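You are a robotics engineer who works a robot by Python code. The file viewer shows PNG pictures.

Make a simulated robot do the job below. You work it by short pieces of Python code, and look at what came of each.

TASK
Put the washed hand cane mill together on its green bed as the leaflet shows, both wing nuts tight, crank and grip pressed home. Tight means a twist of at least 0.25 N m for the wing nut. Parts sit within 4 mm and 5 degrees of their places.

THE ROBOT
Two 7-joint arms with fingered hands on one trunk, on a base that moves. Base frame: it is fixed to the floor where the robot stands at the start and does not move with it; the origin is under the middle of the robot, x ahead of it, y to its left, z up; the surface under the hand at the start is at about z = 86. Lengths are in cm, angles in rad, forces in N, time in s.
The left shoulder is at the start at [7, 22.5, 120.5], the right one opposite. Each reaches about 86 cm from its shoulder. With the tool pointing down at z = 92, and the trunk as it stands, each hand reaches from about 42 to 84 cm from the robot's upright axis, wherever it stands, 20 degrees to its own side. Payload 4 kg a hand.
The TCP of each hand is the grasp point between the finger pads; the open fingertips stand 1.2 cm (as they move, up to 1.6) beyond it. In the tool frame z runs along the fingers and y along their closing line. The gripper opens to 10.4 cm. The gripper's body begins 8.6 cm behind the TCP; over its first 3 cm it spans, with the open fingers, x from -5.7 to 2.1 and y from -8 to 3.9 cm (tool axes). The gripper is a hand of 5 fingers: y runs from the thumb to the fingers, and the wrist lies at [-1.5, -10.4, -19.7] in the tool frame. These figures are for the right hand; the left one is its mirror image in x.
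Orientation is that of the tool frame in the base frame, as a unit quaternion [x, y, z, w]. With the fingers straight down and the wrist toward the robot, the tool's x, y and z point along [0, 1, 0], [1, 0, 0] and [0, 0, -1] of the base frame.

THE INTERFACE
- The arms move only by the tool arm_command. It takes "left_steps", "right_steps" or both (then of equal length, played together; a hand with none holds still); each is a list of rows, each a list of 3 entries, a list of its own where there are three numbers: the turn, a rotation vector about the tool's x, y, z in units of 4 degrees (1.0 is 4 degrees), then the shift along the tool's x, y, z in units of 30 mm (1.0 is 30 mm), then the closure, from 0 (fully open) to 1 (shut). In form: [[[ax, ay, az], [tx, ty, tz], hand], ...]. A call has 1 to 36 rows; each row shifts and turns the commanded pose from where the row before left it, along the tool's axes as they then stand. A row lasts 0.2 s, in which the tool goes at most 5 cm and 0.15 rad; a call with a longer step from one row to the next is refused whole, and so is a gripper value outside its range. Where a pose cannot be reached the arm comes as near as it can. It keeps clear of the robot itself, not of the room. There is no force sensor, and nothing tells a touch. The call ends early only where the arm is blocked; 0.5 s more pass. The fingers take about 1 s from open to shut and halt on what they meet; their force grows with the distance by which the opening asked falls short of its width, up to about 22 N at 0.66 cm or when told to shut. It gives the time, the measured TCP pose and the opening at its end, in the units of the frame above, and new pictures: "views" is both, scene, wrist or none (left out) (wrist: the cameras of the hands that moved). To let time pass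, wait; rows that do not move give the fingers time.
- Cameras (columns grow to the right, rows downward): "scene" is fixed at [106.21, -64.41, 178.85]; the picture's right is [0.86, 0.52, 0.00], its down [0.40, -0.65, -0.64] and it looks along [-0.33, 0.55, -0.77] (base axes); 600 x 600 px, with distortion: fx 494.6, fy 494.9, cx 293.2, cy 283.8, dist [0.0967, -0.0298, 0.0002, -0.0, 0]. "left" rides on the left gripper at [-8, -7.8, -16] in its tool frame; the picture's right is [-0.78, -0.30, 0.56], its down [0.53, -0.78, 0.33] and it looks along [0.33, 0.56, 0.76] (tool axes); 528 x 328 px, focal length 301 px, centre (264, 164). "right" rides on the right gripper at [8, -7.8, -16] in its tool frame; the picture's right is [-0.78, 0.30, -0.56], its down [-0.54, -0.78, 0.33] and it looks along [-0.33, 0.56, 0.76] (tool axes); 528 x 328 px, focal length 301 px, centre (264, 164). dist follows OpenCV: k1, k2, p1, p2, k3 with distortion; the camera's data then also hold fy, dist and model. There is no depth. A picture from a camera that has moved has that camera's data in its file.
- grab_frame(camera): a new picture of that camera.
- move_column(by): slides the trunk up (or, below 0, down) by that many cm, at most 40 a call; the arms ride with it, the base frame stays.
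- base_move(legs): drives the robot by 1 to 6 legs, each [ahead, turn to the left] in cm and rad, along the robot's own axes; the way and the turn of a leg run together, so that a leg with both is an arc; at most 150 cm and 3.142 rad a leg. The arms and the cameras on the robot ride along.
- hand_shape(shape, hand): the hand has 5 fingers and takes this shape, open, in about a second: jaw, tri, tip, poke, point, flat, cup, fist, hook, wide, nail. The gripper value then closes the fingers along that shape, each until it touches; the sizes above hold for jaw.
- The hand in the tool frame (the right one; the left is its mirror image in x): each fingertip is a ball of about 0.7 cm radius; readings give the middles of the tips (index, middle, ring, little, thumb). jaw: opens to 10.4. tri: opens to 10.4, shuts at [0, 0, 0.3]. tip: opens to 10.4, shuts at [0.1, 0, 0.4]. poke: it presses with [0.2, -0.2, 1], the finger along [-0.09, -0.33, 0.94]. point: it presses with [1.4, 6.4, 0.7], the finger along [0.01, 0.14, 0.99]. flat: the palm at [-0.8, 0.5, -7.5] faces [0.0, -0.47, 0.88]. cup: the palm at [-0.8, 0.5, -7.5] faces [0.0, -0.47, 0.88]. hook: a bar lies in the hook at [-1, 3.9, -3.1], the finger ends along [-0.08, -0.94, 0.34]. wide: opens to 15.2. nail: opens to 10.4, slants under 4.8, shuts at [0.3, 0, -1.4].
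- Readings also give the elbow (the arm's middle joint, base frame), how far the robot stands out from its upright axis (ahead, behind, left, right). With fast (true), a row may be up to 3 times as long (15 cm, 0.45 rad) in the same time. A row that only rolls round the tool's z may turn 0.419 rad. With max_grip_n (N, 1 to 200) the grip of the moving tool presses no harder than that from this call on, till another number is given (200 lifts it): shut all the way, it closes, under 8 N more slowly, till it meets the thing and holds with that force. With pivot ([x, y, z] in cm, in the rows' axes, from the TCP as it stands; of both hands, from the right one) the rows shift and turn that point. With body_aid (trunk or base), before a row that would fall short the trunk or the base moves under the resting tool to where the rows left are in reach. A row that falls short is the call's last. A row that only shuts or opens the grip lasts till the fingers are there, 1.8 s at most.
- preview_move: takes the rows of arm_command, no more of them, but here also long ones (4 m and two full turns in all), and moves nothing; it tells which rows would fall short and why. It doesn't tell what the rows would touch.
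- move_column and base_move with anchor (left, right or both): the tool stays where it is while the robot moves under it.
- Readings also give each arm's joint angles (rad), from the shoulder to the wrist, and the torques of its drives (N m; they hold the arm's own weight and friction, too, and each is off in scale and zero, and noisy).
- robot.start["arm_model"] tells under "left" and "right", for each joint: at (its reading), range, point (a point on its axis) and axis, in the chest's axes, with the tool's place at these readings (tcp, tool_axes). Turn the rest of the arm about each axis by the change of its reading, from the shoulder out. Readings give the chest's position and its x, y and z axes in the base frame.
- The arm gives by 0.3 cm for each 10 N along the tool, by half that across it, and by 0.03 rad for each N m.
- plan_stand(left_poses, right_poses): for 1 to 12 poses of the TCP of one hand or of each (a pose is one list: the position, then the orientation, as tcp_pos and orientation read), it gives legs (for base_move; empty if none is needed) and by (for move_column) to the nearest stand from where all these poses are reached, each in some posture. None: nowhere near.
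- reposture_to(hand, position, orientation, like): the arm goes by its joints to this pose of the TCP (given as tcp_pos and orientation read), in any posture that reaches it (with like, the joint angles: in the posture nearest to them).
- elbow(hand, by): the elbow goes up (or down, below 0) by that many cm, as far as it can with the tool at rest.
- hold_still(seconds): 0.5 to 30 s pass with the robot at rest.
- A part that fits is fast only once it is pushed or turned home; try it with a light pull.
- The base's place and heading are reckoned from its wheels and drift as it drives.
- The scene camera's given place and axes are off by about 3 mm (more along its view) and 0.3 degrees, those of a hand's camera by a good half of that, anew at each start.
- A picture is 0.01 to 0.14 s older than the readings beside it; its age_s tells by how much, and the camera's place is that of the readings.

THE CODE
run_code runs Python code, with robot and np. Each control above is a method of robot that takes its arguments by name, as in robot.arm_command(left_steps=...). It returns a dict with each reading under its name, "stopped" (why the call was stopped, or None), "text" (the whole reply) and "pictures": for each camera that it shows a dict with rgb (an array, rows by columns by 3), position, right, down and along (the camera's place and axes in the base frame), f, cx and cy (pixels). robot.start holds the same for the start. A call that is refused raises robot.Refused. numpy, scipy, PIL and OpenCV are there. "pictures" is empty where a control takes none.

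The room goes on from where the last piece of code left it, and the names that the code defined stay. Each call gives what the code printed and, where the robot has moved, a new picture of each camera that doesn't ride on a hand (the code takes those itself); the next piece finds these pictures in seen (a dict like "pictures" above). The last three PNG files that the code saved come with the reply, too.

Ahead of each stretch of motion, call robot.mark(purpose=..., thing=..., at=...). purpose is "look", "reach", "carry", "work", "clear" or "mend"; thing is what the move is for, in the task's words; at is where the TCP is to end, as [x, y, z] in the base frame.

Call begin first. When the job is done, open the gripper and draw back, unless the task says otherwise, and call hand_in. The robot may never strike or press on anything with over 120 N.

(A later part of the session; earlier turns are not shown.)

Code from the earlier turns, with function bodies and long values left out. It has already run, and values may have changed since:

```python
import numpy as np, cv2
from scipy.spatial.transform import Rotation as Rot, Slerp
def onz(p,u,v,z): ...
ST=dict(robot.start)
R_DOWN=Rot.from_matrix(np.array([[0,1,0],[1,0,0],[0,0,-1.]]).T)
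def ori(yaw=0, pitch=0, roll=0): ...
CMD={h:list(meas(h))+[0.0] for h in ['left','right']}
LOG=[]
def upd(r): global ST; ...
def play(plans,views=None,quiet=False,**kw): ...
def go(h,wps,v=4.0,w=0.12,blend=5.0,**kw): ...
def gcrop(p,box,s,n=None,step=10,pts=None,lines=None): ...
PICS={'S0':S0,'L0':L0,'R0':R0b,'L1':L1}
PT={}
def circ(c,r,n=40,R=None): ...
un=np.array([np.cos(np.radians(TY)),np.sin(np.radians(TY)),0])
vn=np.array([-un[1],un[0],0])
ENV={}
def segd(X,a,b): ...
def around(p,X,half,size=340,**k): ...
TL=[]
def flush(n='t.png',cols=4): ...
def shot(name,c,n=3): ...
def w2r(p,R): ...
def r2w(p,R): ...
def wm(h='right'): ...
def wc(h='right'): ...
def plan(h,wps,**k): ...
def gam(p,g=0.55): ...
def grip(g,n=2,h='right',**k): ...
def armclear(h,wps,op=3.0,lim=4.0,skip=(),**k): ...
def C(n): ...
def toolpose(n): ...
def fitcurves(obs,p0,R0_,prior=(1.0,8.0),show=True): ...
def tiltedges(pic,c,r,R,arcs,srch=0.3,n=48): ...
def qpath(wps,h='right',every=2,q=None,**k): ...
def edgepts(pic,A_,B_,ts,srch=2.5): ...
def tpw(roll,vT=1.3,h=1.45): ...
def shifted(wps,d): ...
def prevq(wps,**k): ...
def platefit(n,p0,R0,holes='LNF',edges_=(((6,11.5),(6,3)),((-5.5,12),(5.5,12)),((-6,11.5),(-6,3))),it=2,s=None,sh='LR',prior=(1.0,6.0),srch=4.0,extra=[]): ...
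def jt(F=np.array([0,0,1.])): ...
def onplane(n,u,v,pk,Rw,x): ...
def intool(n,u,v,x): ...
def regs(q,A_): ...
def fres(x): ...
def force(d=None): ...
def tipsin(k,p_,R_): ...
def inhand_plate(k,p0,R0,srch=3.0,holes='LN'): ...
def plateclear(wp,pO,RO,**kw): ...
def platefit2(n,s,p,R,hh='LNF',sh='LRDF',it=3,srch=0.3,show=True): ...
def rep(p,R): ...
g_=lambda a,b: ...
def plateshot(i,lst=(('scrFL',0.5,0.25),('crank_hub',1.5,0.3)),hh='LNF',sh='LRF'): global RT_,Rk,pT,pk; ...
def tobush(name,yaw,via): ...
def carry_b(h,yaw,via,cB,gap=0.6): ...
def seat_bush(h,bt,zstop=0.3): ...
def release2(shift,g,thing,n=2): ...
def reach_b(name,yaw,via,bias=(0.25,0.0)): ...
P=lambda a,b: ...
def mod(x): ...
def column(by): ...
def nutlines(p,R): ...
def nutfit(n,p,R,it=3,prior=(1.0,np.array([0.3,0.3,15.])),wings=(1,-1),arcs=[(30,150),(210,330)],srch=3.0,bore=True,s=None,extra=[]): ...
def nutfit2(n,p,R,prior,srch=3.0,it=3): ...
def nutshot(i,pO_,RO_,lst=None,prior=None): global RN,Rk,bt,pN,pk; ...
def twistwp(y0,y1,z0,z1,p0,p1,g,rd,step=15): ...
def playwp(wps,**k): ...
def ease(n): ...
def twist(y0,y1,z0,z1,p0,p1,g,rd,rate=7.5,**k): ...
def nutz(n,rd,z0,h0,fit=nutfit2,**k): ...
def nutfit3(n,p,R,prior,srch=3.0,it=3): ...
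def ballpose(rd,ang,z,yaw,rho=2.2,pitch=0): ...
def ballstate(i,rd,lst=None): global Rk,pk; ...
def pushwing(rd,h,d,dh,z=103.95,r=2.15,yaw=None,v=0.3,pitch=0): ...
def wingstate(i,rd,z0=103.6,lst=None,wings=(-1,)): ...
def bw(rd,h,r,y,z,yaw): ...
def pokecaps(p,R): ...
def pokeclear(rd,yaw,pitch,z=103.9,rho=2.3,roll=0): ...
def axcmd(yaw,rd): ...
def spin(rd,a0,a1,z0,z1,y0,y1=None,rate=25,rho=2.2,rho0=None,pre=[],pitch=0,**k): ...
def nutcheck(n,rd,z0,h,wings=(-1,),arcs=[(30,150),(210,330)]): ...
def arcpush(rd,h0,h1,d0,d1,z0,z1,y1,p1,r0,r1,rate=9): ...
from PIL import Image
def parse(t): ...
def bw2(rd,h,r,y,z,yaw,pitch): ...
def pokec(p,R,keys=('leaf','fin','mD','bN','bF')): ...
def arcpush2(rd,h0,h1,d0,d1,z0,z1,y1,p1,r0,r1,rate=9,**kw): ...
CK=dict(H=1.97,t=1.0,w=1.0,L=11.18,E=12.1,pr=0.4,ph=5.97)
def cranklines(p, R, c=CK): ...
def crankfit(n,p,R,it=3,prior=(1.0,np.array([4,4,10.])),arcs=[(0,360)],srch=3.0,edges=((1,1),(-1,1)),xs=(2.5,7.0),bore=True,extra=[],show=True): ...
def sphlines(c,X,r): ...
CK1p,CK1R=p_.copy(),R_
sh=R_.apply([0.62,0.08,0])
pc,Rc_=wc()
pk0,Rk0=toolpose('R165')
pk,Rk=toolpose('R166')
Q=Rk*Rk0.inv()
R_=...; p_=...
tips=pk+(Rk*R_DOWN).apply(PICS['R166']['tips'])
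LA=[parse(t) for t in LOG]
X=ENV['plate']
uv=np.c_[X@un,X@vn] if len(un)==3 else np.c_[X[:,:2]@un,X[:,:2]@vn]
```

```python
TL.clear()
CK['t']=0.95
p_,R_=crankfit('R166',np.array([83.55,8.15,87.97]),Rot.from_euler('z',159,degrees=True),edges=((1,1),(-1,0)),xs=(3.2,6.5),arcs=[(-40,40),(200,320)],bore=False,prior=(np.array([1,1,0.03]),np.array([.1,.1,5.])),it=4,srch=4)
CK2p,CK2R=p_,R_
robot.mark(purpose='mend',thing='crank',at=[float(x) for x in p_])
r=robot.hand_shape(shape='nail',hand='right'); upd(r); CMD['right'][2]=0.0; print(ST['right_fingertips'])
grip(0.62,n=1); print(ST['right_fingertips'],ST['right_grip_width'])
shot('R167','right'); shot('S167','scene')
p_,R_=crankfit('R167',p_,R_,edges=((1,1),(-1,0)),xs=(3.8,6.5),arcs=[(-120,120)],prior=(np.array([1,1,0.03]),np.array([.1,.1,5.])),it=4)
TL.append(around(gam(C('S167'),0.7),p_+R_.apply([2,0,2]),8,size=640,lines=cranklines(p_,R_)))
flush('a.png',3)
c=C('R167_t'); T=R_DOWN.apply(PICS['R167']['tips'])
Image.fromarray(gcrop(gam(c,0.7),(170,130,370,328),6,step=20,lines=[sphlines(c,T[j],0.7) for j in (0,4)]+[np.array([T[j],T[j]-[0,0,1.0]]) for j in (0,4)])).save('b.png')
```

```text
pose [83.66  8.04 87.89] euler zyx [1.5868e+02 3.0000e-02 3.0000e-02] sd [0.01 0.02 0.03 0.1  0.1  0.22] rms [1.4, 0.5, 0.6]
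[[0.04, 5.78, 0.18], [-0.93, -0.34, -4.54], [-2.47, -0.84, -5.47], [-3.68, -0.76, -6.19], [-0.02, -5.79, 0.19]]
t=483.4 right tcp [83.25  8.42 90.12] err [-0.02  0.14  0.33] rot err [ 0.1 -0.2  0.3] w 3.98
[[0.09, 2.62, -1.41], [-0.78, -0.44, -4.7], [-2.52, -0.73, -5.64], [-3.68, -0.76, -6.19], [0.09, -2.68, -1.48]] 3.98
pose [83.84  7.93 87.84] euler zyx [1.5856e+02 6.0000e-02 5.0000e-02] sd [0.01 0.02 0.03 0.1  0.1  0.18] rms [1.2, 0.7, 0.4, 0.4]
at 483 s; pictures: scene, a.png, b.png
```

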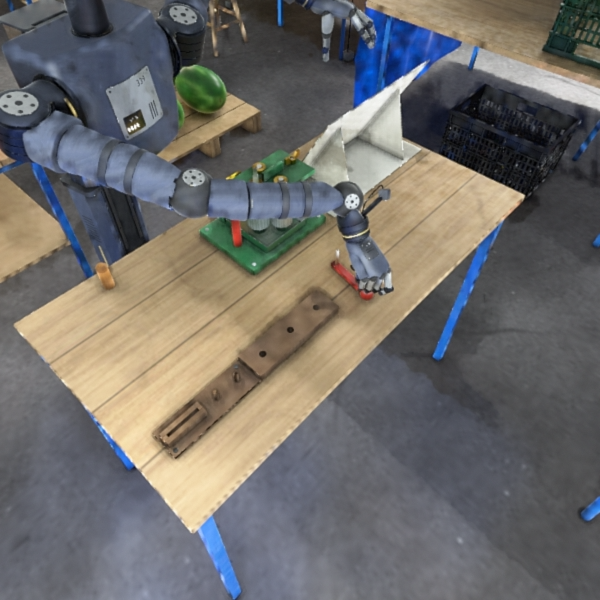

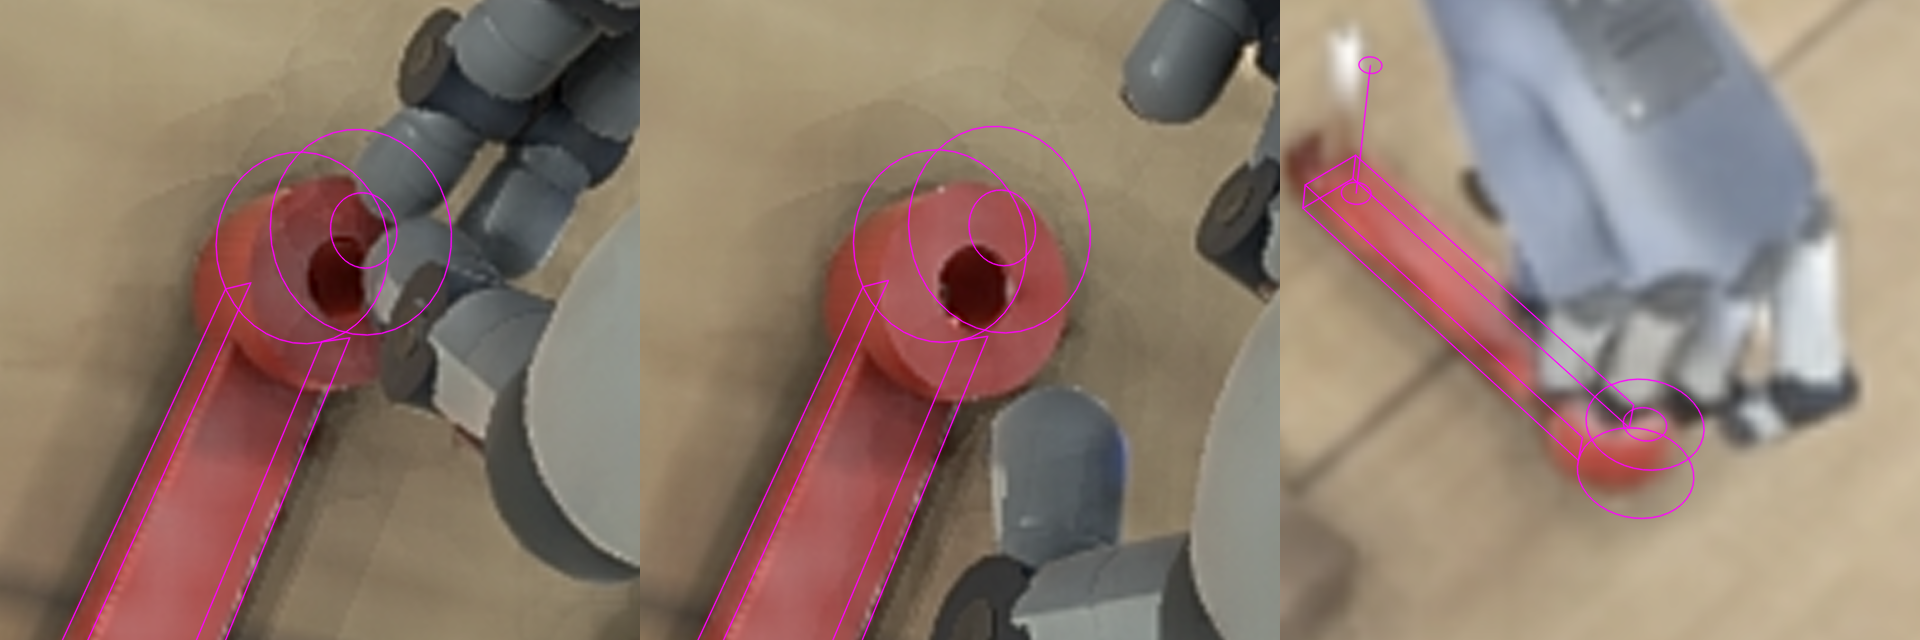

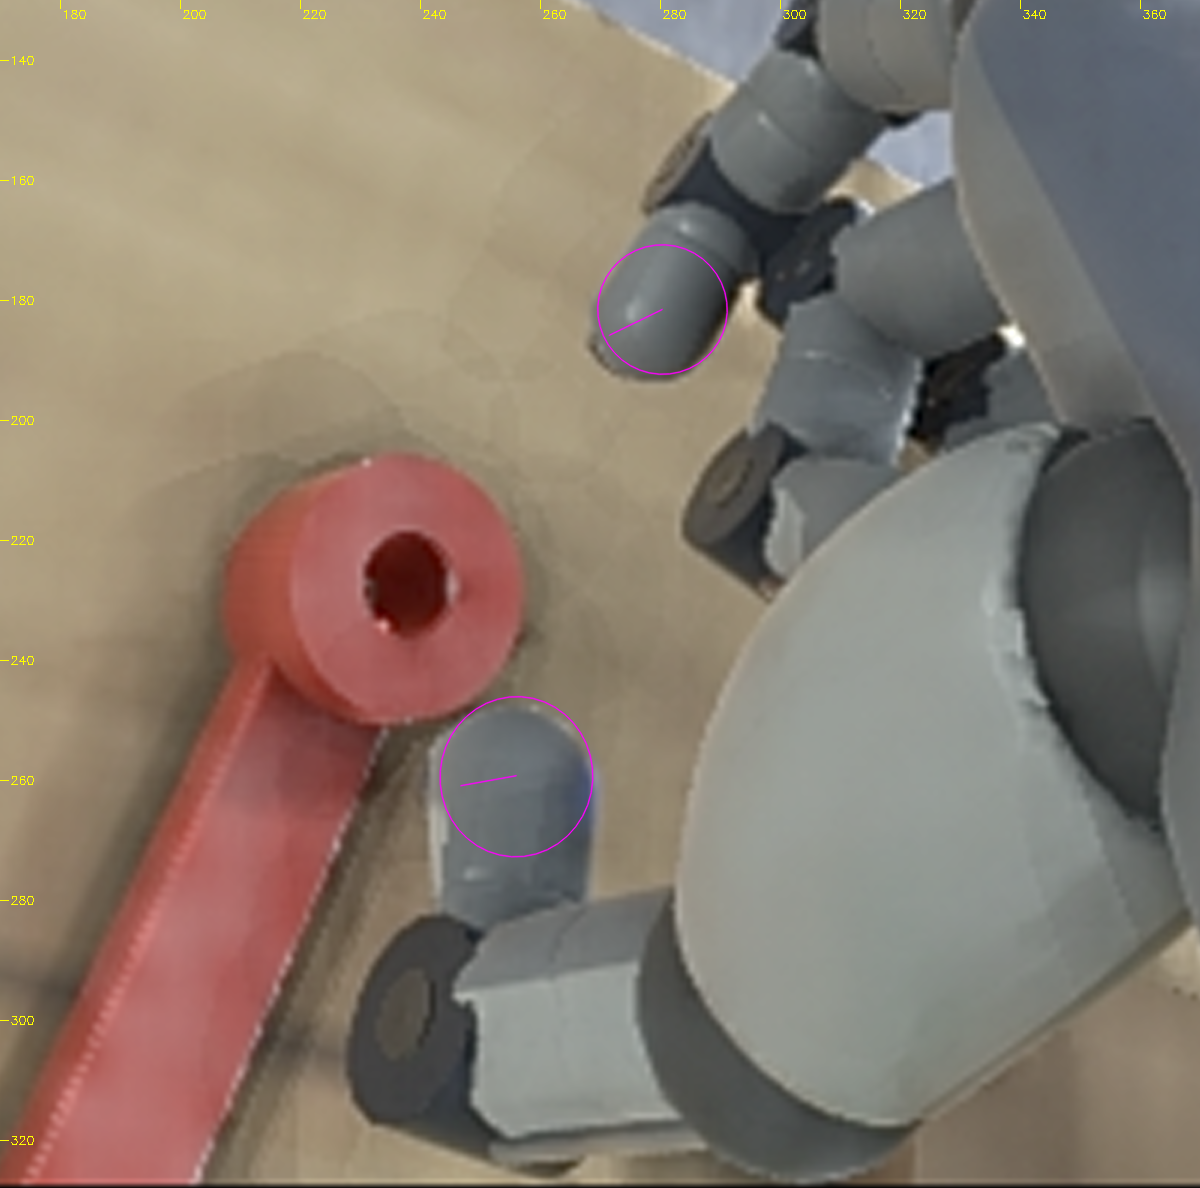

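```python
TL.clear()
p0=onz(C('R167'),237.8,227.3,87.97)
p_,R_=crankfit('R167',p0,Rot.from_euler('z',158.6,degrees=True),edges=((1,1),(-1,0)),xs=(2.5,6.0),prior=(np.array([1,1,0.05]),np.array([.1,.1,5.])),it=4)
CK2p,CK2R=p_,R_; hd=R_.as_euler('ZYX',degrees=True)[0]
TL.append(around(gam(C('S167'),0.7),p_+R_.apply([5,0,1]),9,size=640,lines=cranklines(p_,R_))); flush('a.png',3)
pk,Rk=toolpose('R167'); err=pk-wc()[0]; print(err, (Rk.as_euler('ZYX',degrees=True)))
RCK=ori(hd-180-0.3,-8); T=PICS['R167']['tips']; mid=(T[0]+T[4])/2
def nailpose(zt,shift=0.0):
    # zt: height of the thumb's ball over the hub's top
    p=CK2p+CK2R.apply([shift,0,0])-RCK.apply(mid); p[2]=CK2p[2]+zt-RCK.apply(T[4])[2]; return p-err
for zt in (0.3,-0.2):
    p=nailpose(zt); print(p.round(2),CK2R.inv().apply(p+err+RCK.apply(T[[0,4]])-CK2p).round(2),prevq([(p+[0,0,2.5],RCK,0.62),(p,RCK,0.62)]))
```

```text
pose [82.91  8.35 87.95] euler zyx [1.5866e+02 0.0000e+00 2.0000e-02] sd [0.01 0.02 0.04 0.1  0.1  0.2 ] rms [0.6, 0.6, 0.5, 0.6]
[-0.03073571  0.04334627  0.28618176] [-21.13657092   5.06258946   0.24523352]
[82.75  8.29 86.13] [[-2.62  0.01 -0.51]
 [ 2.62 -0.01  0.3 ]] ok
[82.75  8.29 85.63] [[-2.62  0.01 -1.01]
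 [ 2.62 -0.01 -0.2 ]] ok
at 483 s; pictures: scene, a.png
```

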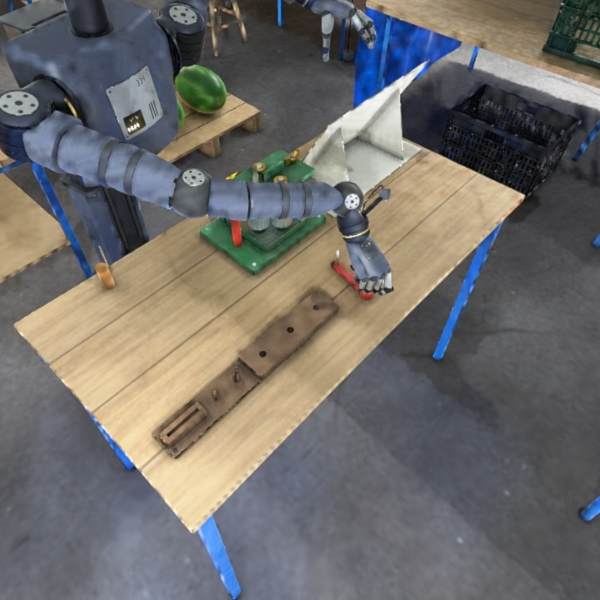

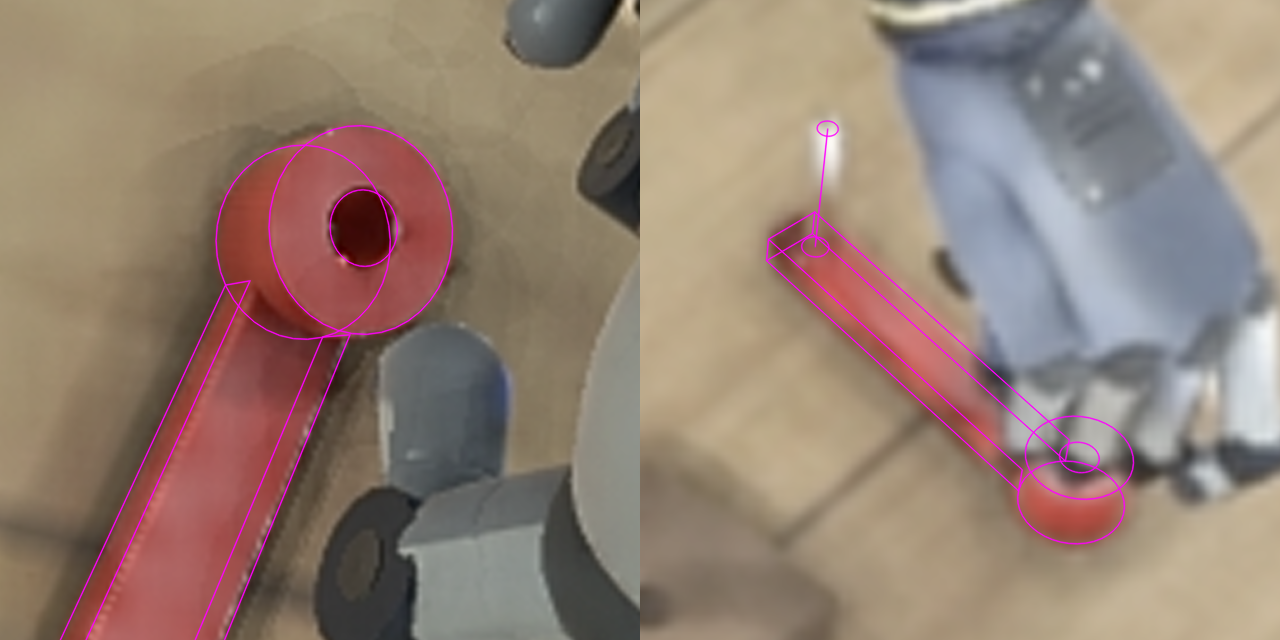

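```python
def tipstate(n=None):
    p,R=wm()[:2]; T=np.array(ST['right_fingertips']); print(' tips in crank frame',CK2R.inv().apply(p+R.apply(T[[0,4]])-CK2p).round(2).tolist(),'tool',T[[0,4]].tolist(),'force',force()[:2]); return force()[0]
robot.mark(purpose='mend',thing='crank',at=[float(x) for x in nailpose(-0.2)])
go('right',[(nailpose(1.8),RCK,0.62,1.2),(nailpose(0.0),RCK,0.62,0.6)],v=1.2,blend=0.6)
f=tipstate()
for zt in (-0.17,-0.34):
    if f<-2.2: break
    play({'right':[tuple(w2r(nailpose(zt),RCK))+(0.62,)]*2}); f=tipstate()
shot('R168','right'); shot('S168','scene')
c=C('R168'); pk,Rk=toolpose('R168'); T=pk+(Rk*R_DOWN).apply(PICS['R168']['tips'])
Image.fromarray(gcrop(gam(c,0.7),(170,130,370,328),6,step=20,lines=[sphlines(c,T[j],0.7) for j in (0,4)]+cranklines(CK2p,CK2R))).save('b.png')
```

```text
t=485.0 right tcp [82.92  8.69 86.23] err [0.   0.15 0.4 ] rot err [-0.   0.2  0.5] w 3.88
 tips in crank frame [[-2.7, -0.15, -0.62], [2.62, -0.11, 0.12]] tool [[0.11, 2.69, -1.5], [0.09, -2.68, -1.48]] force (-0.1, array([ 0.6, -0.1, -0.8]))
t=485.4 right tcp [82.96  8.73 86.1 ] err [0.04 0.19 0.44] rot err [-0.1  0.   0.5] w 3.88
 tips in crank frame [[-2.72, -0.2, -0.74], [2.61, -0.16, -0.02]] tool [[0.11, 2.69, -1.5], [0.09, -2.68, -1.48]] force (-3.3, array([ 0. ,  0.6, -3.5]))
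at 485 s; pictures: scene, b.png
```

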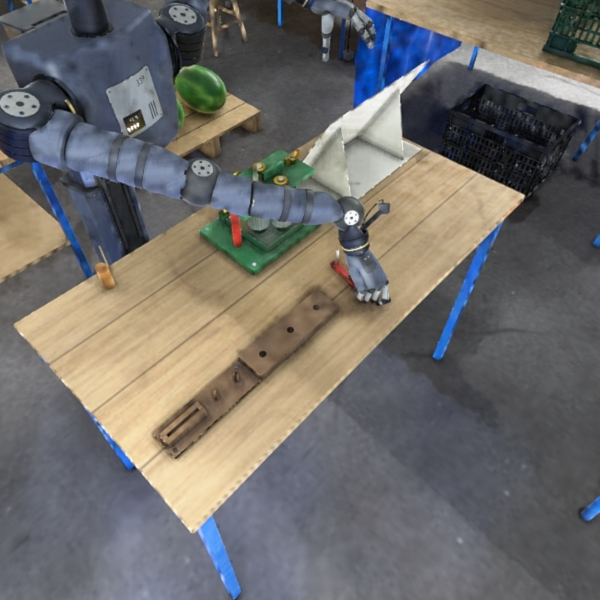

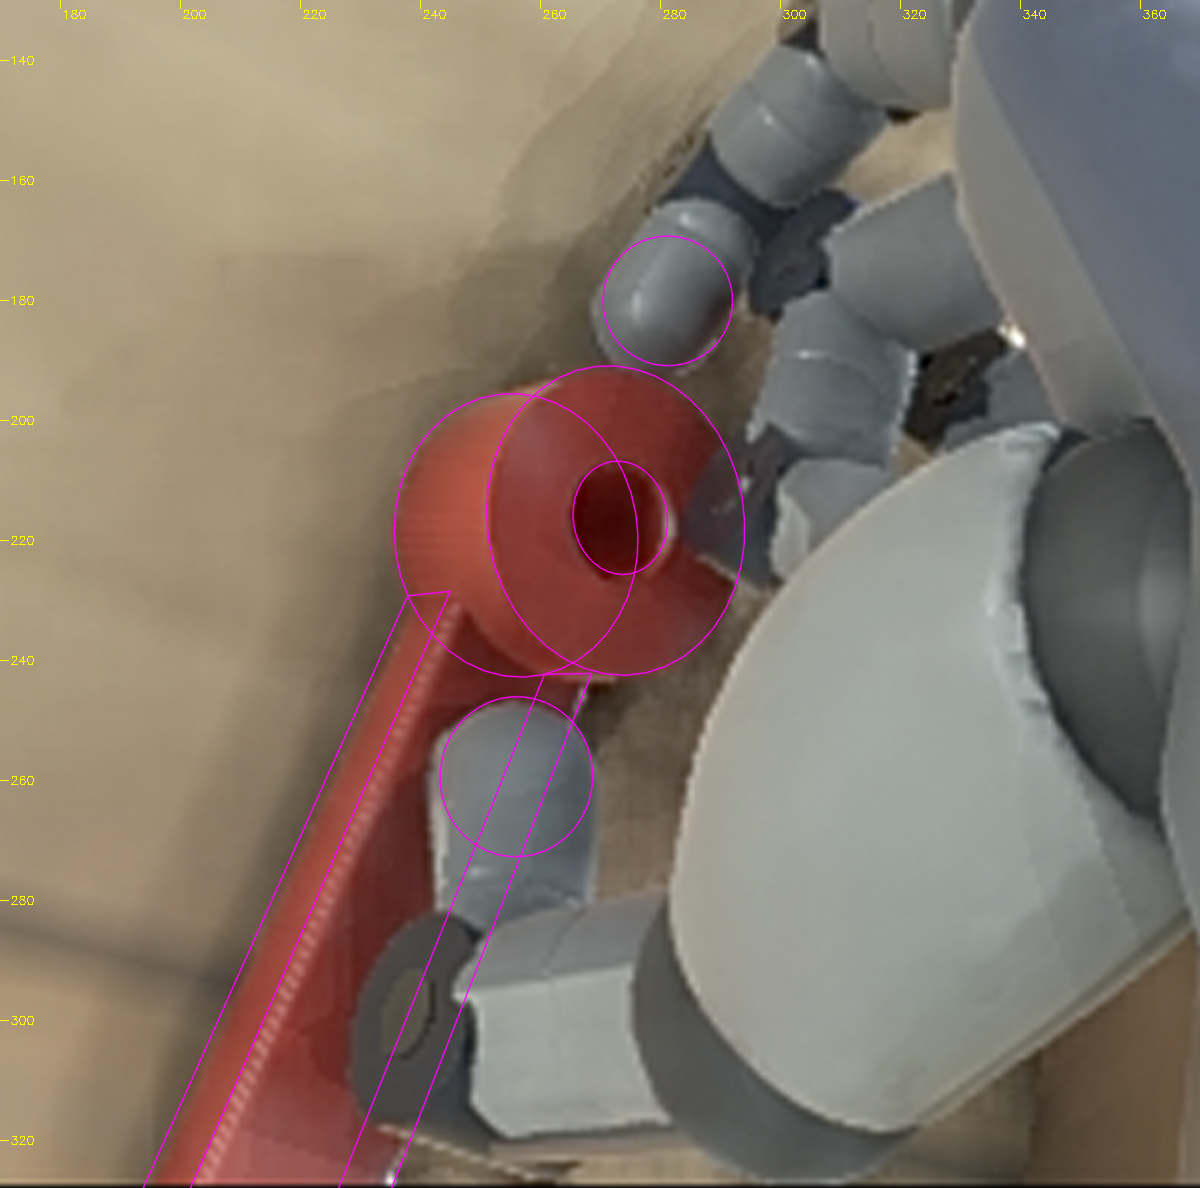

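```python
pc,Rc_=wc(); sh=CK2R.apply([0.03,0.17,-0.05])
playwp([(pc+sh,Rc_,g_) for g_ in (0.62,0.7,0.77,0.81,0.81,0.81)],max_grip_n=200)
tipstate(); print(ST['right_grip_width'])
shot('R169','right'); shot('S169','scene')
TL.clear(); p_,R_=crankfit('R169',CK2p,CK2R,edges=((1,1),),xs=(2.0,4.5),arcs=[(30,60),(130,330)],prior=(np.array([1,1,0.2]),np.array([2,2,5.])),it=4,srch=4)
c=C('R169'); pk,Rk=toolpose('R169'); T=pk+(Rk*R_DOWN).apply(PICS['R169']['tips']); print(R_.inv().apply(T[[0,4]]-p_).round(2))
TL.append(around(gam(C('S169'),0.7),p_+R_.apply([5,0,1]),9,size=640,lines=cranklines(p_,R_))); flush('a.png',3)
```

```text
t=487.1 right tcp [82.81  8.52 86.06] err [-0.02  0.13  0.45] rot err [-0.2 -0.2  0.6] w 2.75
 tips in crank frame [[-2.0, -0.04, -0.85], [1.94, -0.03, -0.03]] tool [[0.2, 2.06, -1.33], [0.21, -1.95, -1.62]] force (-4.1, array([ 0.4,  0.1, -4.5]))
2.75
pose [82.75  8.5  88.01] euler zyx [161.65   0.64  -2.13] sd [0.02 0.06 0.1  0.94 0.97 0.85] rms [0.6, 0.6, 0.9]
[[-2.06  0.22 -0.92]
 [ 1.86 -0.   -0.06]]
at 487 s; pictures: scene, a.png
```

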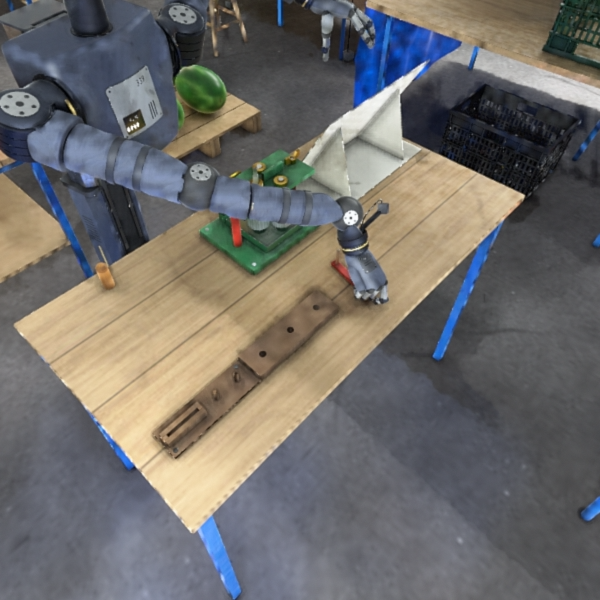

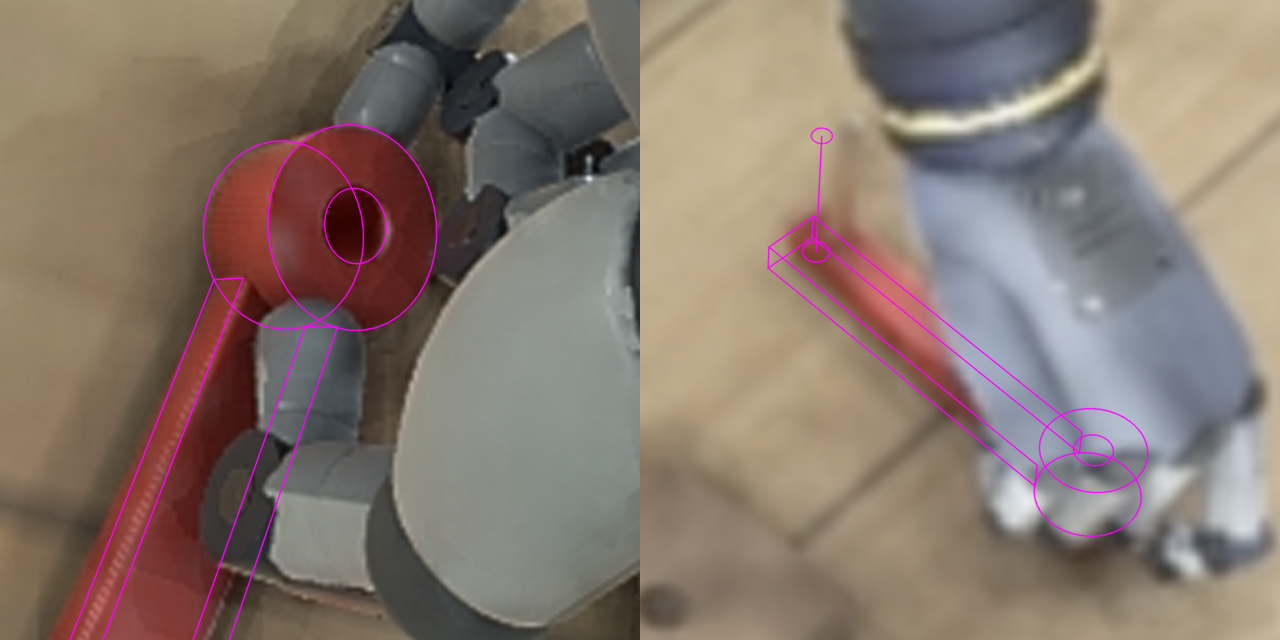

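```python
pc,Rc_=wc()
robot.mark(purpose='carry',thing='crank',at=[49.85,12.07,105.3])
go('right',[(pc+[-0.3,0,1.7],Rc_,0.81)],v=0.8)
tipstate(); print(ST['right_grip_width'])
shot('R170','right'); shot('S170','scene')
pk0,Rk0=toolpose('R169'); pk,Rk=toolpose('R170'); Q=Rk*Rk0.inv()
p0=pk+Q.apply(np.r_[p_[:2],87.97]-pk0); R0=Q*CK2R
TL.clear(); TL.append(around(gam(C('R170'),0.8),p0+R0.apply([1.5,0,0]),4.5,size=640,lines=cranklines(p0,R0)))
TL.append(around(gam(C('S170'),0.7),p0+R0.apply([5,0,1]),9,size=640,lines=cranklines(p0,R0))); flush('a.png',3)
```

```text
t=488.3 right tcp [82.46  8.49 87.49] err [-0.07  0.1   0.18] rot err [-0.3 -0.1  0.6] w 2.66
 tips in crank frame [[-1.68, 0.11, 0.57], [2.25, 0.12, 1.4]] tool [[0.2, 2.06, -1.33], [0.21, -1.95, -1.62]] force (0.1, array([-0.3,  0.2,  0.3]))
2.66
at 488 s; pictures: scene, a.png
```

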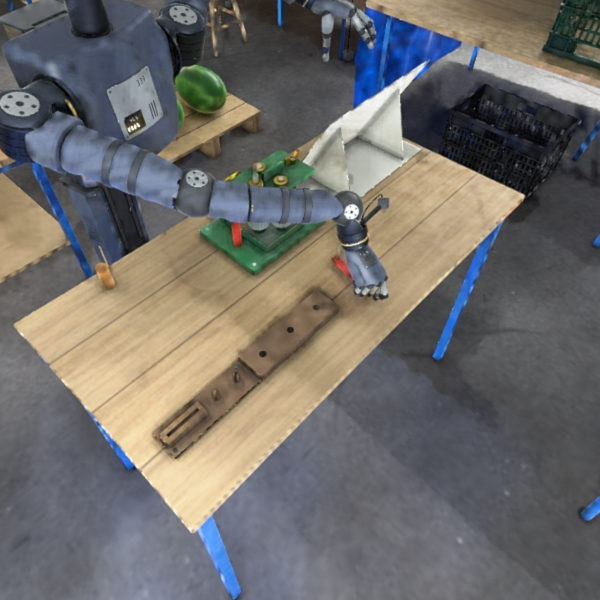

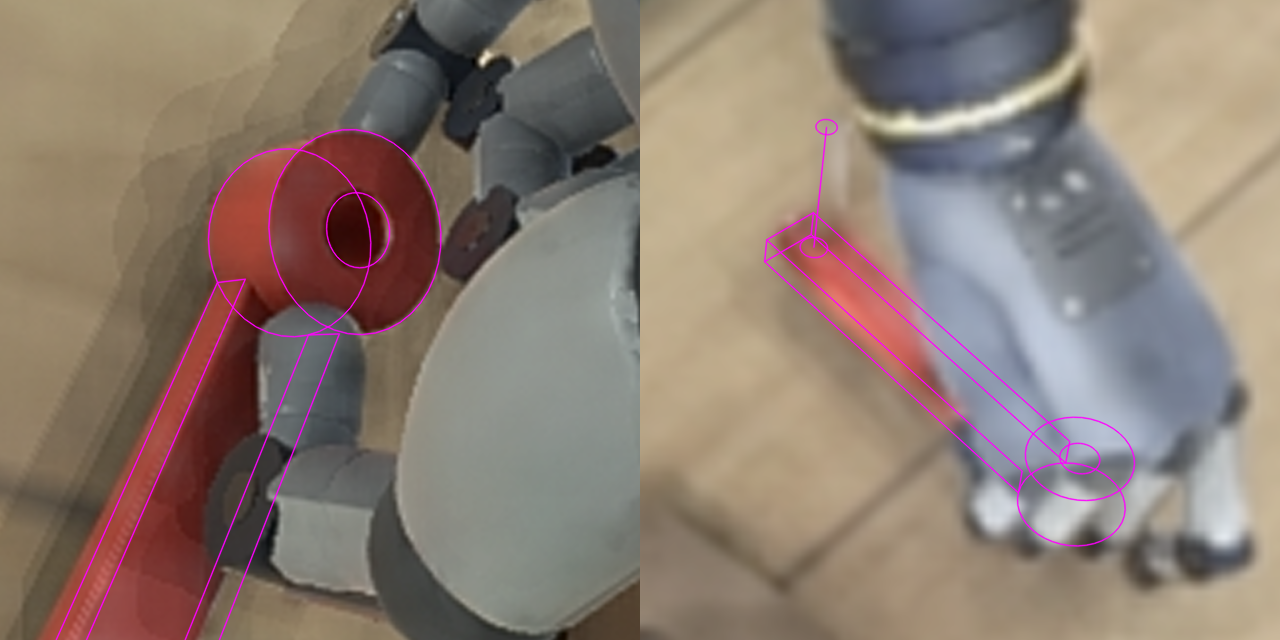

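```python
r=robot.hold_still(seconds=2.0); upd(r); print(ST['right_grip_width'],ST['right_fingertips'],force()[:2])
shot('R171','right'); shot('S171','scene')
TL.clear()
for n in ['R169','R170','R171']:
    TL.append(gcrop(gam(PICS[n],0.7),(200,170,320,328),5,step=20))
flush('a.png',3)
def crankK(n,p0=None,R0=None,show=True):
    p0=np.array([0,0.15,1.85]) if p0 is None else p0; R0=Rot.from_euler('y',-8,degrees=True)*Rot.from_euler('z',180,degrees=True) if R0 is None else R0
    for k in range(4):
        sc=0.25 if k==0 else 0.1; sr=4 if k==0 else 1.5; m=n+'_t'; H,t,w=CK['H'],CK['t'],CK['w']
        obs=[(circ([0,0,0],1.5,80),m,tiltedges(m,p0,1.5,R0,[(35,60),(120,235),(250,325)],srch=sc,n=48),0.4),
             (circ([0,0,-H],1.5,80),m,tiltedges(m,p0+R0.apply([0,0,-H]),1.5,R0,[(235,300)],srch=sc,n=60),0.4)]
        for y,z,xs in ((-w,-H,(2.0,5.0)),):
            A_=np.array([xs[0],y,z]); B_=np.array([xs[1],y,z]); obs.append((np.array([A_-(B_-A_),B_+(B_-A_)]),m,edgepts(m,p0+R0.apply(A_),p0+R0.apply(B_),np.linspace(0,1,10),srch=sr),0.5))
        p0,R0=fitcurves(obs,p0,R0,prior=(1.0,8.0),show=show and k==3)
    TL.append(around(gam(C(m),0.7),p0+R0.apply([1.5,0,0]),4.0,size=640,lines=cranklines(p0,R0))); return p0,R0
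KF={n:crankK(n) for n in ['R169','R170','R171']}; flush('b.png',3)
```

```text
2.66 [[0.52, 2.05, -1.26], [-0.96, -0.16, -5.88], [-2.52, -0.31, -6.62], [-3.72, -0.58, -7.18], [0.21, -1.95, -1.62]] (-0.1, array([-0.4,  0. ,  0.4]))
pose [-0.03  0.21  1.84] euler zyx [1.7914e+02 6.9100e+00 4.0000e-02] sd [0.03 0.03 0.05 0.31 0.7  0.36] rms [0.8, 0.3, 0.4]
pose [-0.04  0.22  1.77] euler zyx [178.18   7.46  -1.25] sd [0.03 0.03 0.05 0.31 0.66 0.35] rms [0.4, 0.4, 0.5]
pose [-0.03  0.37  1.76] euler zyx [-176.87    7.28   -1.85] sd [0.03 0.02 0.05 0.31 0.65 0.36] rms [0.4, 0.3, 0.6]
at 490 s; pictures: scene, a.png, b.png
```

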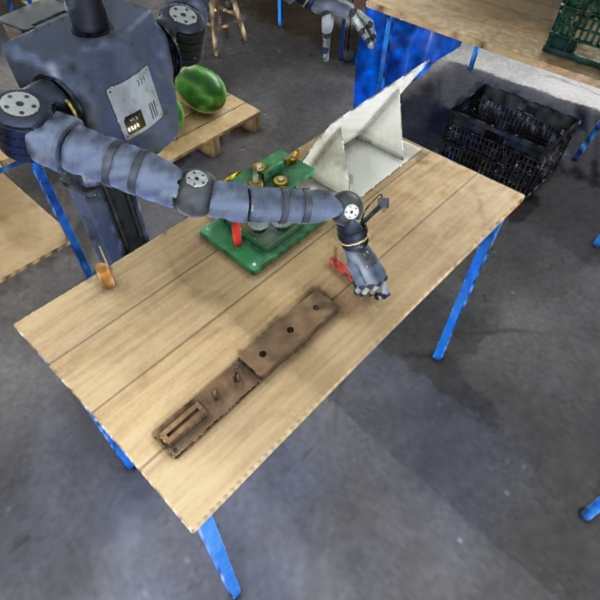

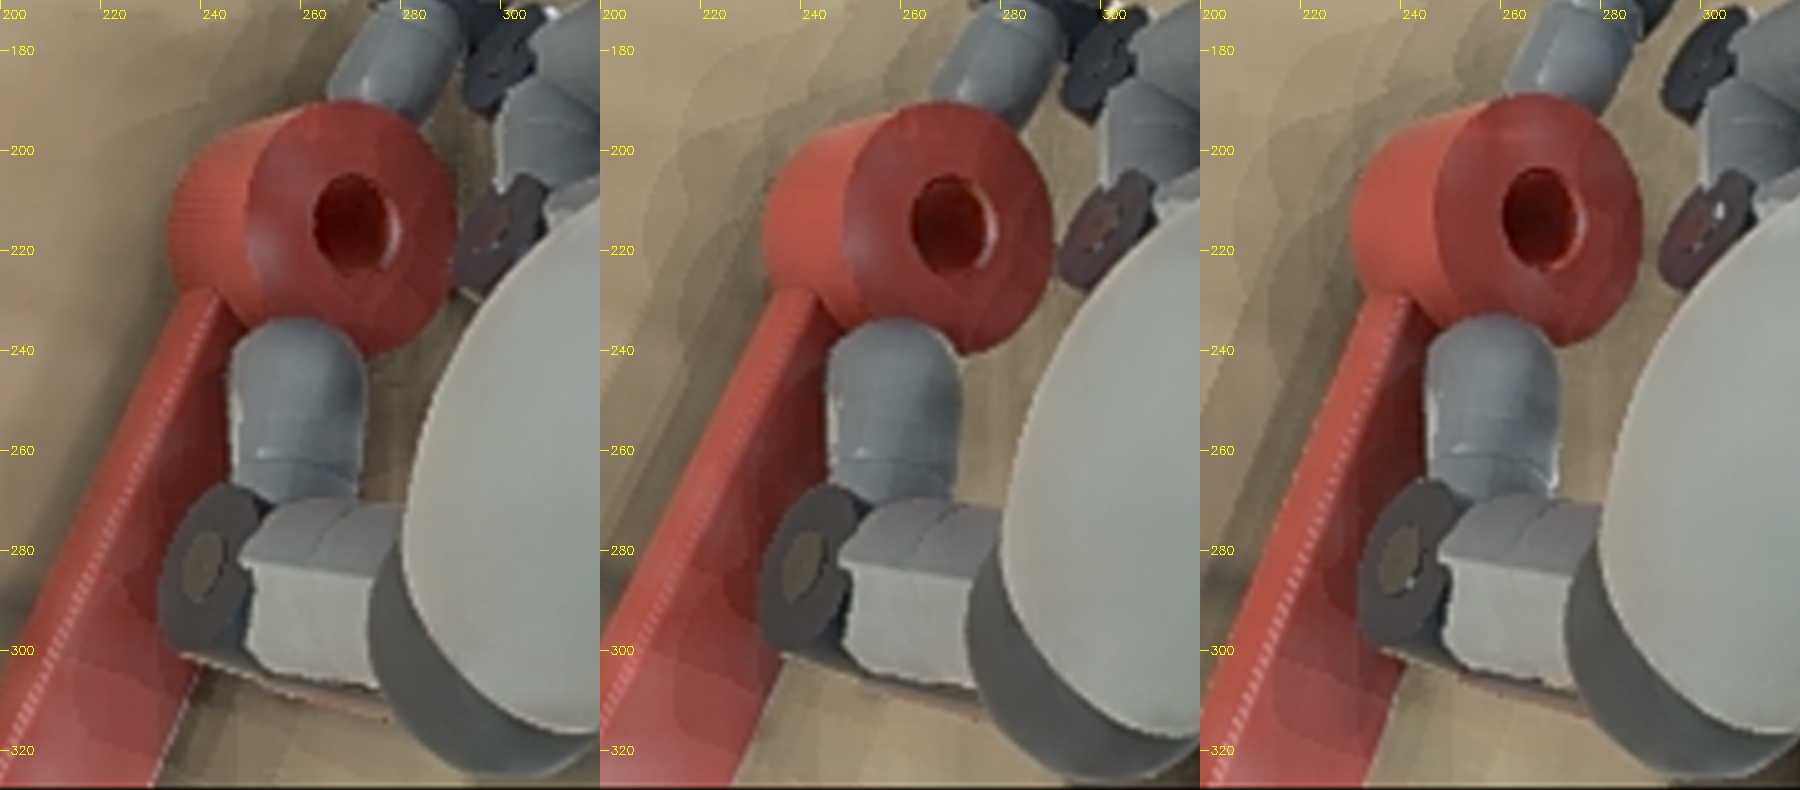

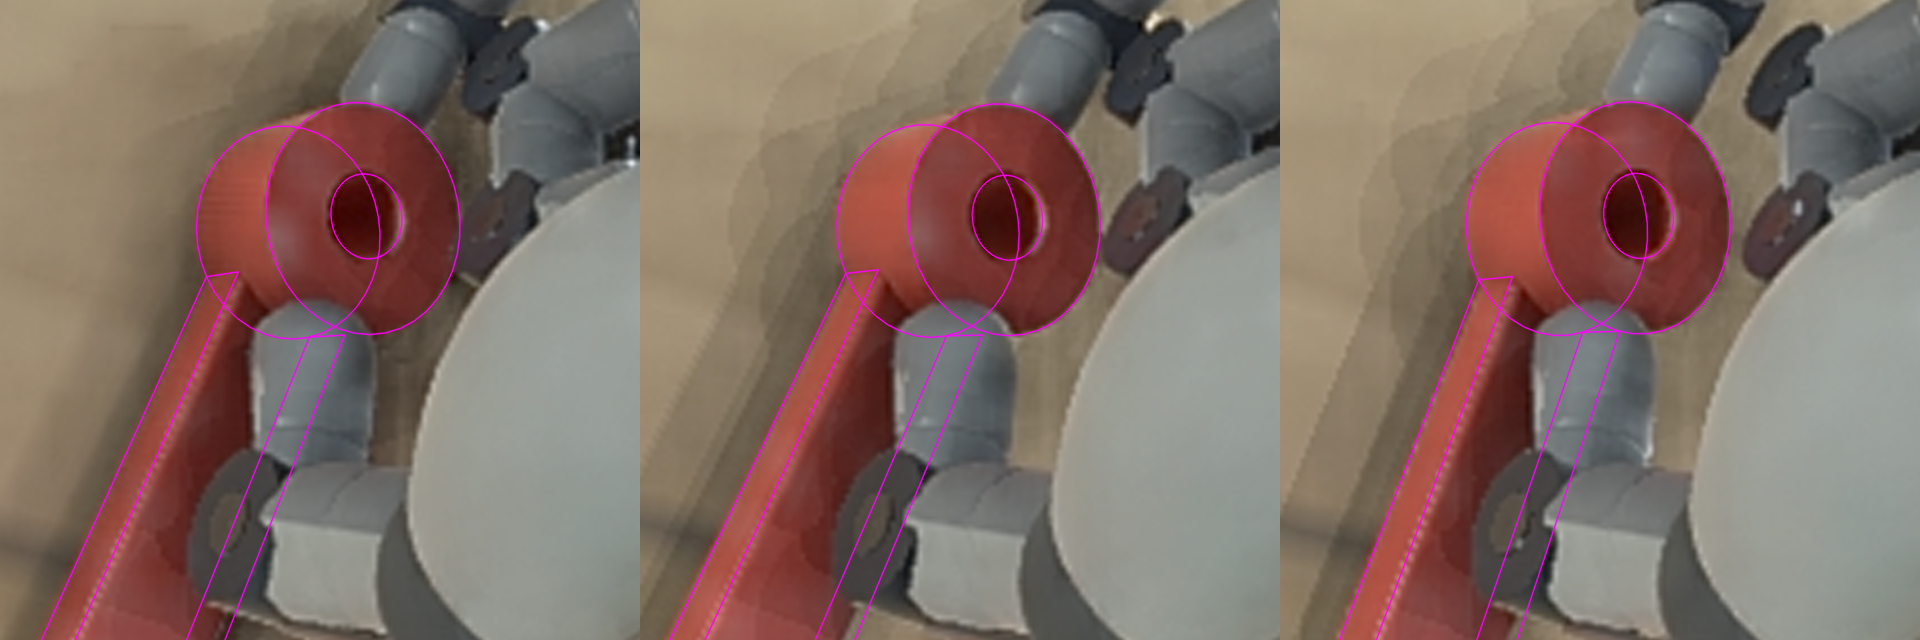

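```python
r=robot.hold_still(seconds=2.0); upd(r); print(ST['right_grip_width'],ST['right_fingertips'],force()[:2])
shot('R172','right'); shot('S172','scene')
TL.clear()
for n in ['R170','R171','R172']:
    TL.append(gcrop(gam(PICS[n],0.7),(200,170,320,328),5,step=20))
flush('a.png',3)
KF['R172']=crankK('R172',*KF['R171']); TL.clear()
```

```text
2.5 [[0.21, 1.94, -1.38], [-0.96, -0.16, -5.88], [-2.52, -0.31, -6.62], [-3.72, -0.58, -7.18], [0.46, -1.99, -1.49]] (0.9, array([-0.2,  0.1,  1. ]))
pose [-0.04  0.33  1.72] euler zyx [-177.39    8.36   -1.52] sd [0.03 0.02 0.05 0.31 0.66 0.38] rms [0.4, 0.4, 1.3]
at 492 s; pictures: scene, a.png
```

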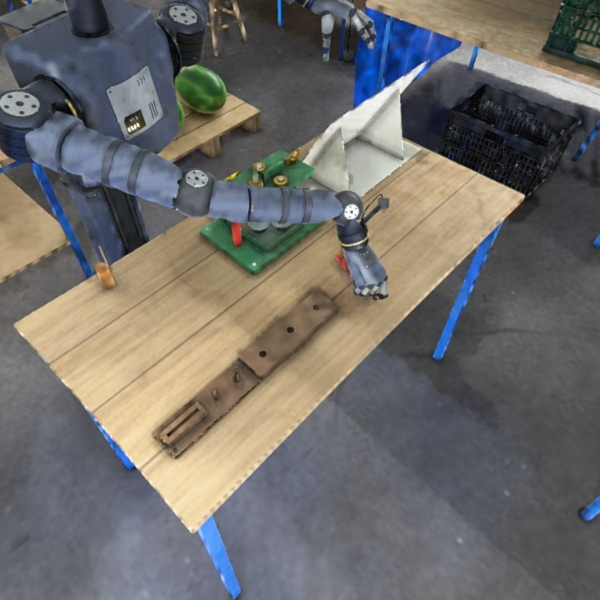

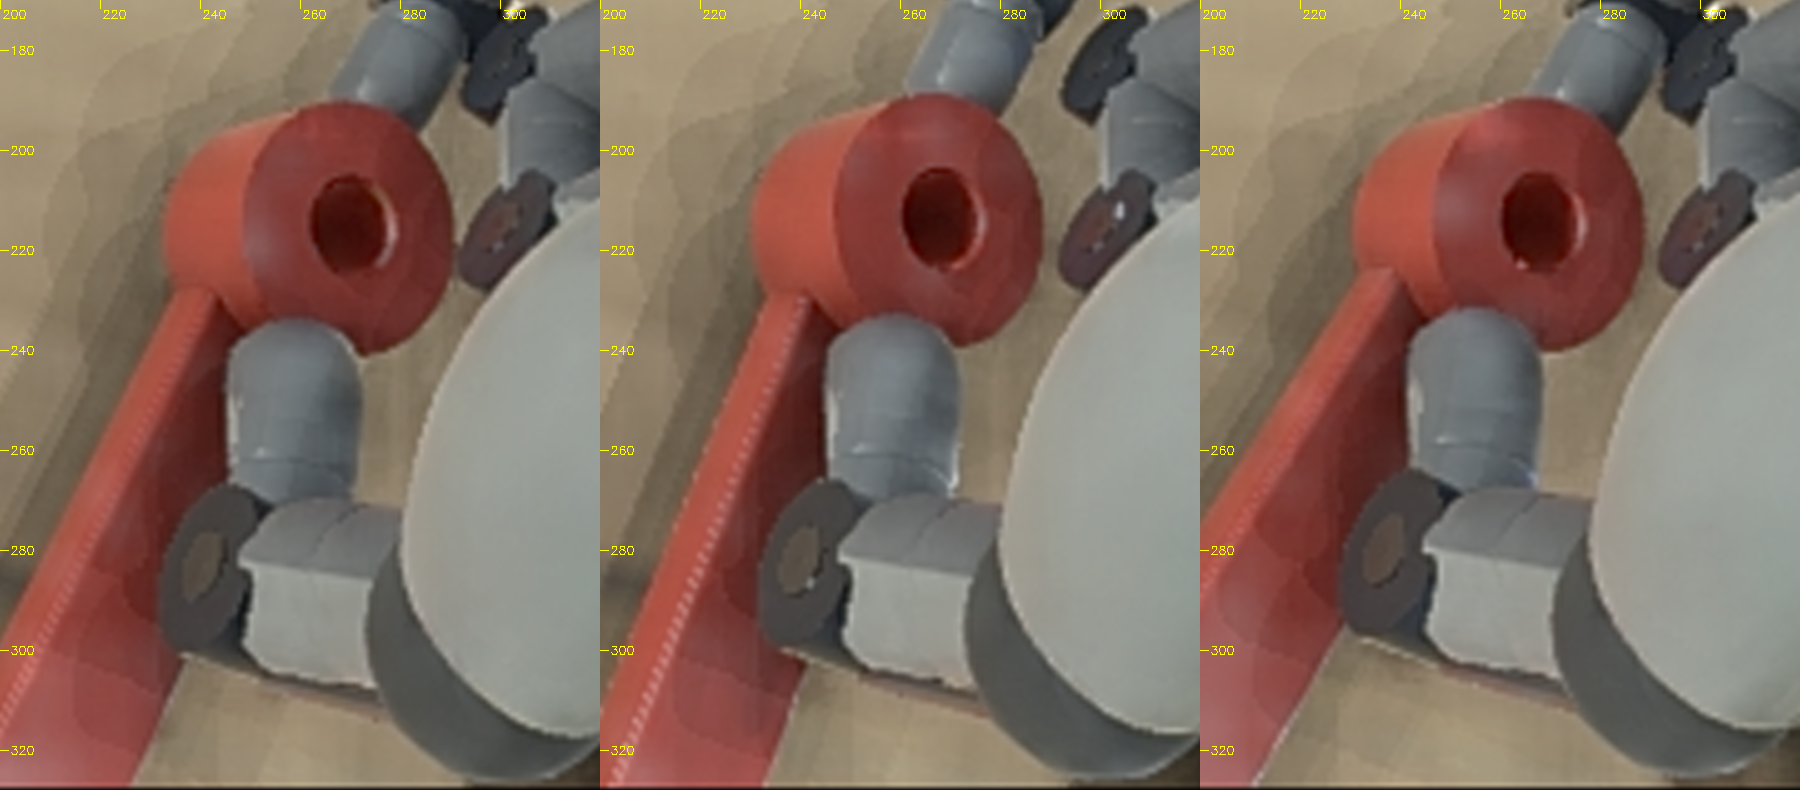

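```python
KP=np.array([-0.04,0.33,1.72]); KR=Rot.from_euler('ZYX',[179,8.0,-1.5],degrees=True)
def crankpose(p,R,KP=None,KR=None):
    KP=globals()['KP'] if KP is None else KP; KR=globals()['KR'] if KR is None else KR
    Rk=R*R_DOWN.inv(); return p+Rk.apply(KP),Rk*KR
def toolfor(pG,RG):
    Rk=RG*KR.inv(); return pG-Rk.apply(KP),Rk*R_DOWN
RG=Rot.from_euler('z',-102.2,degrees=True)
pH,RH=toolfor(PT['mDt']+[0,0,2.0+0.9],RG); pH=pH-[-0.15,-0.1,0.2]
print(pH,(RH*R_DOWN.inv()).as_euler('ZYX',degrees=True))
pc,Rc_=wc(); G=0.81
wps=[(pc+[-1.5,0.3,5],Rc_,G,2.5),(np.array([74,10,106]),ori(20,-8),G),(np.array([60,11.5,111]),ori(62,-8),G),(pH+[0.8,0,1.2],RH,G,2.0),(pH,RH,G,0.8)]
print(prevq(wps,v=4,w=0.13)); qpath(wps,every=3,v=4,w=0.13); armclear('right',wps,skip=('crankpin',))
for p,R,g in plan('right',wps,v=4,w=0.13):
    p,R=r2w(p,R); cp,cR=crankpose(p,R); a,b=cp+cR.apply([0,0,-1.5]),cp+cR.apply([12.2,0,-1.5])
    print(p.round(1),min((round(float(segd(X,a,b)),1),k) for k,X in ENV.items() if k!='crankpin'))
```

```text
[ 50.33258115  11.90326309 108.12788373] [78.59874512  8.02244813 -1.37405958]
ok
[82.  8. 88.] [ 1.3  -0.2  -1.52  0.54  0.85 -1.2   1.26] [ 51. -10. 115.]
[80.  9. 95.] [ 1.38 -0.04 -1.49  0.92  0.89 -1.35  1.26] [ 53. -15. 118.]
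[ 76.  10. 102.] [ 1.47  0.1  -1.43  1.22  1.01 -1.37  0.99] [ 53. -19. 121.]
[ 71.  10. 107.] [ 1.52  0.19 -1.36  1.43  1.16 -1.37  0.71] [ 53. -23. 122.]
[ 64.  11. 110.] [ 1.53  0.26 -1.31  1.65  1.31 -1.38  0.48] [ 53. -25. 123.]
[ 58.  12. 111.] [ 1.52  0.28 -1.27  1.79  1.41 -1.38  0.35] [ 52. -25. 123.]
[ 52.  12. 110.] [ 1.5   0.28 -1.28  1.95  1.43 -1.37  0.31] [ 52. -25. 122.]
[ 50.  12. 108.] [ 1.47  0.29 -1.3   2.01  1.4  -1.36  0.32] [ 52. -26. 121.]
clearance {'mD': (1.0, 'fing', [50.0, 12.0, 108.0]), 'fin': (2.3, 'fing', [50.0, 12.0, 108.0]), 'bF': (3.8, 'fing', [50.0, 12.0, 108.0]), 'bD': (3.5, 'fing', [50.0, 12.0, 108.0])} | joint margin 0.20 end q [ 1.47  0.29 -1.3   2.01  1.4  -1.36  0.32] elbow [ 52. -26. 121.]
[82.   8.2 88.4] (8.7, 'rack')
[81.4  8.3 90.5] (9.1, 'rack')
[80.7  8.5 92.6] (9.9, 'rack')
[79.6  8.7 94.8] (11.2, 'rack')
[78.4  9.  97.2] (10.2, 'mF')
[77.2  9.3 99.6] (9.5, 'mF')
[ 76.    9.5 101.9] (8.8, 'plate')
[ 74.8   9.8 104.2] (8.3, 'plate')
[ 73.1  10.1 106. ] (8.0, 'plate')
[ 70.9  10.3 107.1] (7.6, 'plate')
[ 68.5  10.6 108. ] (7.2, 'plate')
[ 66.1  10.8 108.8] (7.3, 'plate')
[ 63.7  11.1 109.7] (7.8, 'plate')
[ 61.5  11.3 110.4] (8.3, 'plate')
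[ 59.7  11.5 110.6] (8.4, 'plate')
[ 58.   11.6 110.5] (7.7, 'mD')
[ 56.2  11.7 110.3] (6.3, 'mD')
[ 54.3  11.8 109.9] (4.7, 'mD')
[ 52.4  11.8 109.6] (3.2, 'mD')
[ 51.2  11.9 109.2] (2.4, 'mD')
[ 50.7  11.9 108.7] (1.8, 'mD')
[ 50.3  11.9 108.1] (1.2, 'mD')
at 492 s; pictures: scene
```

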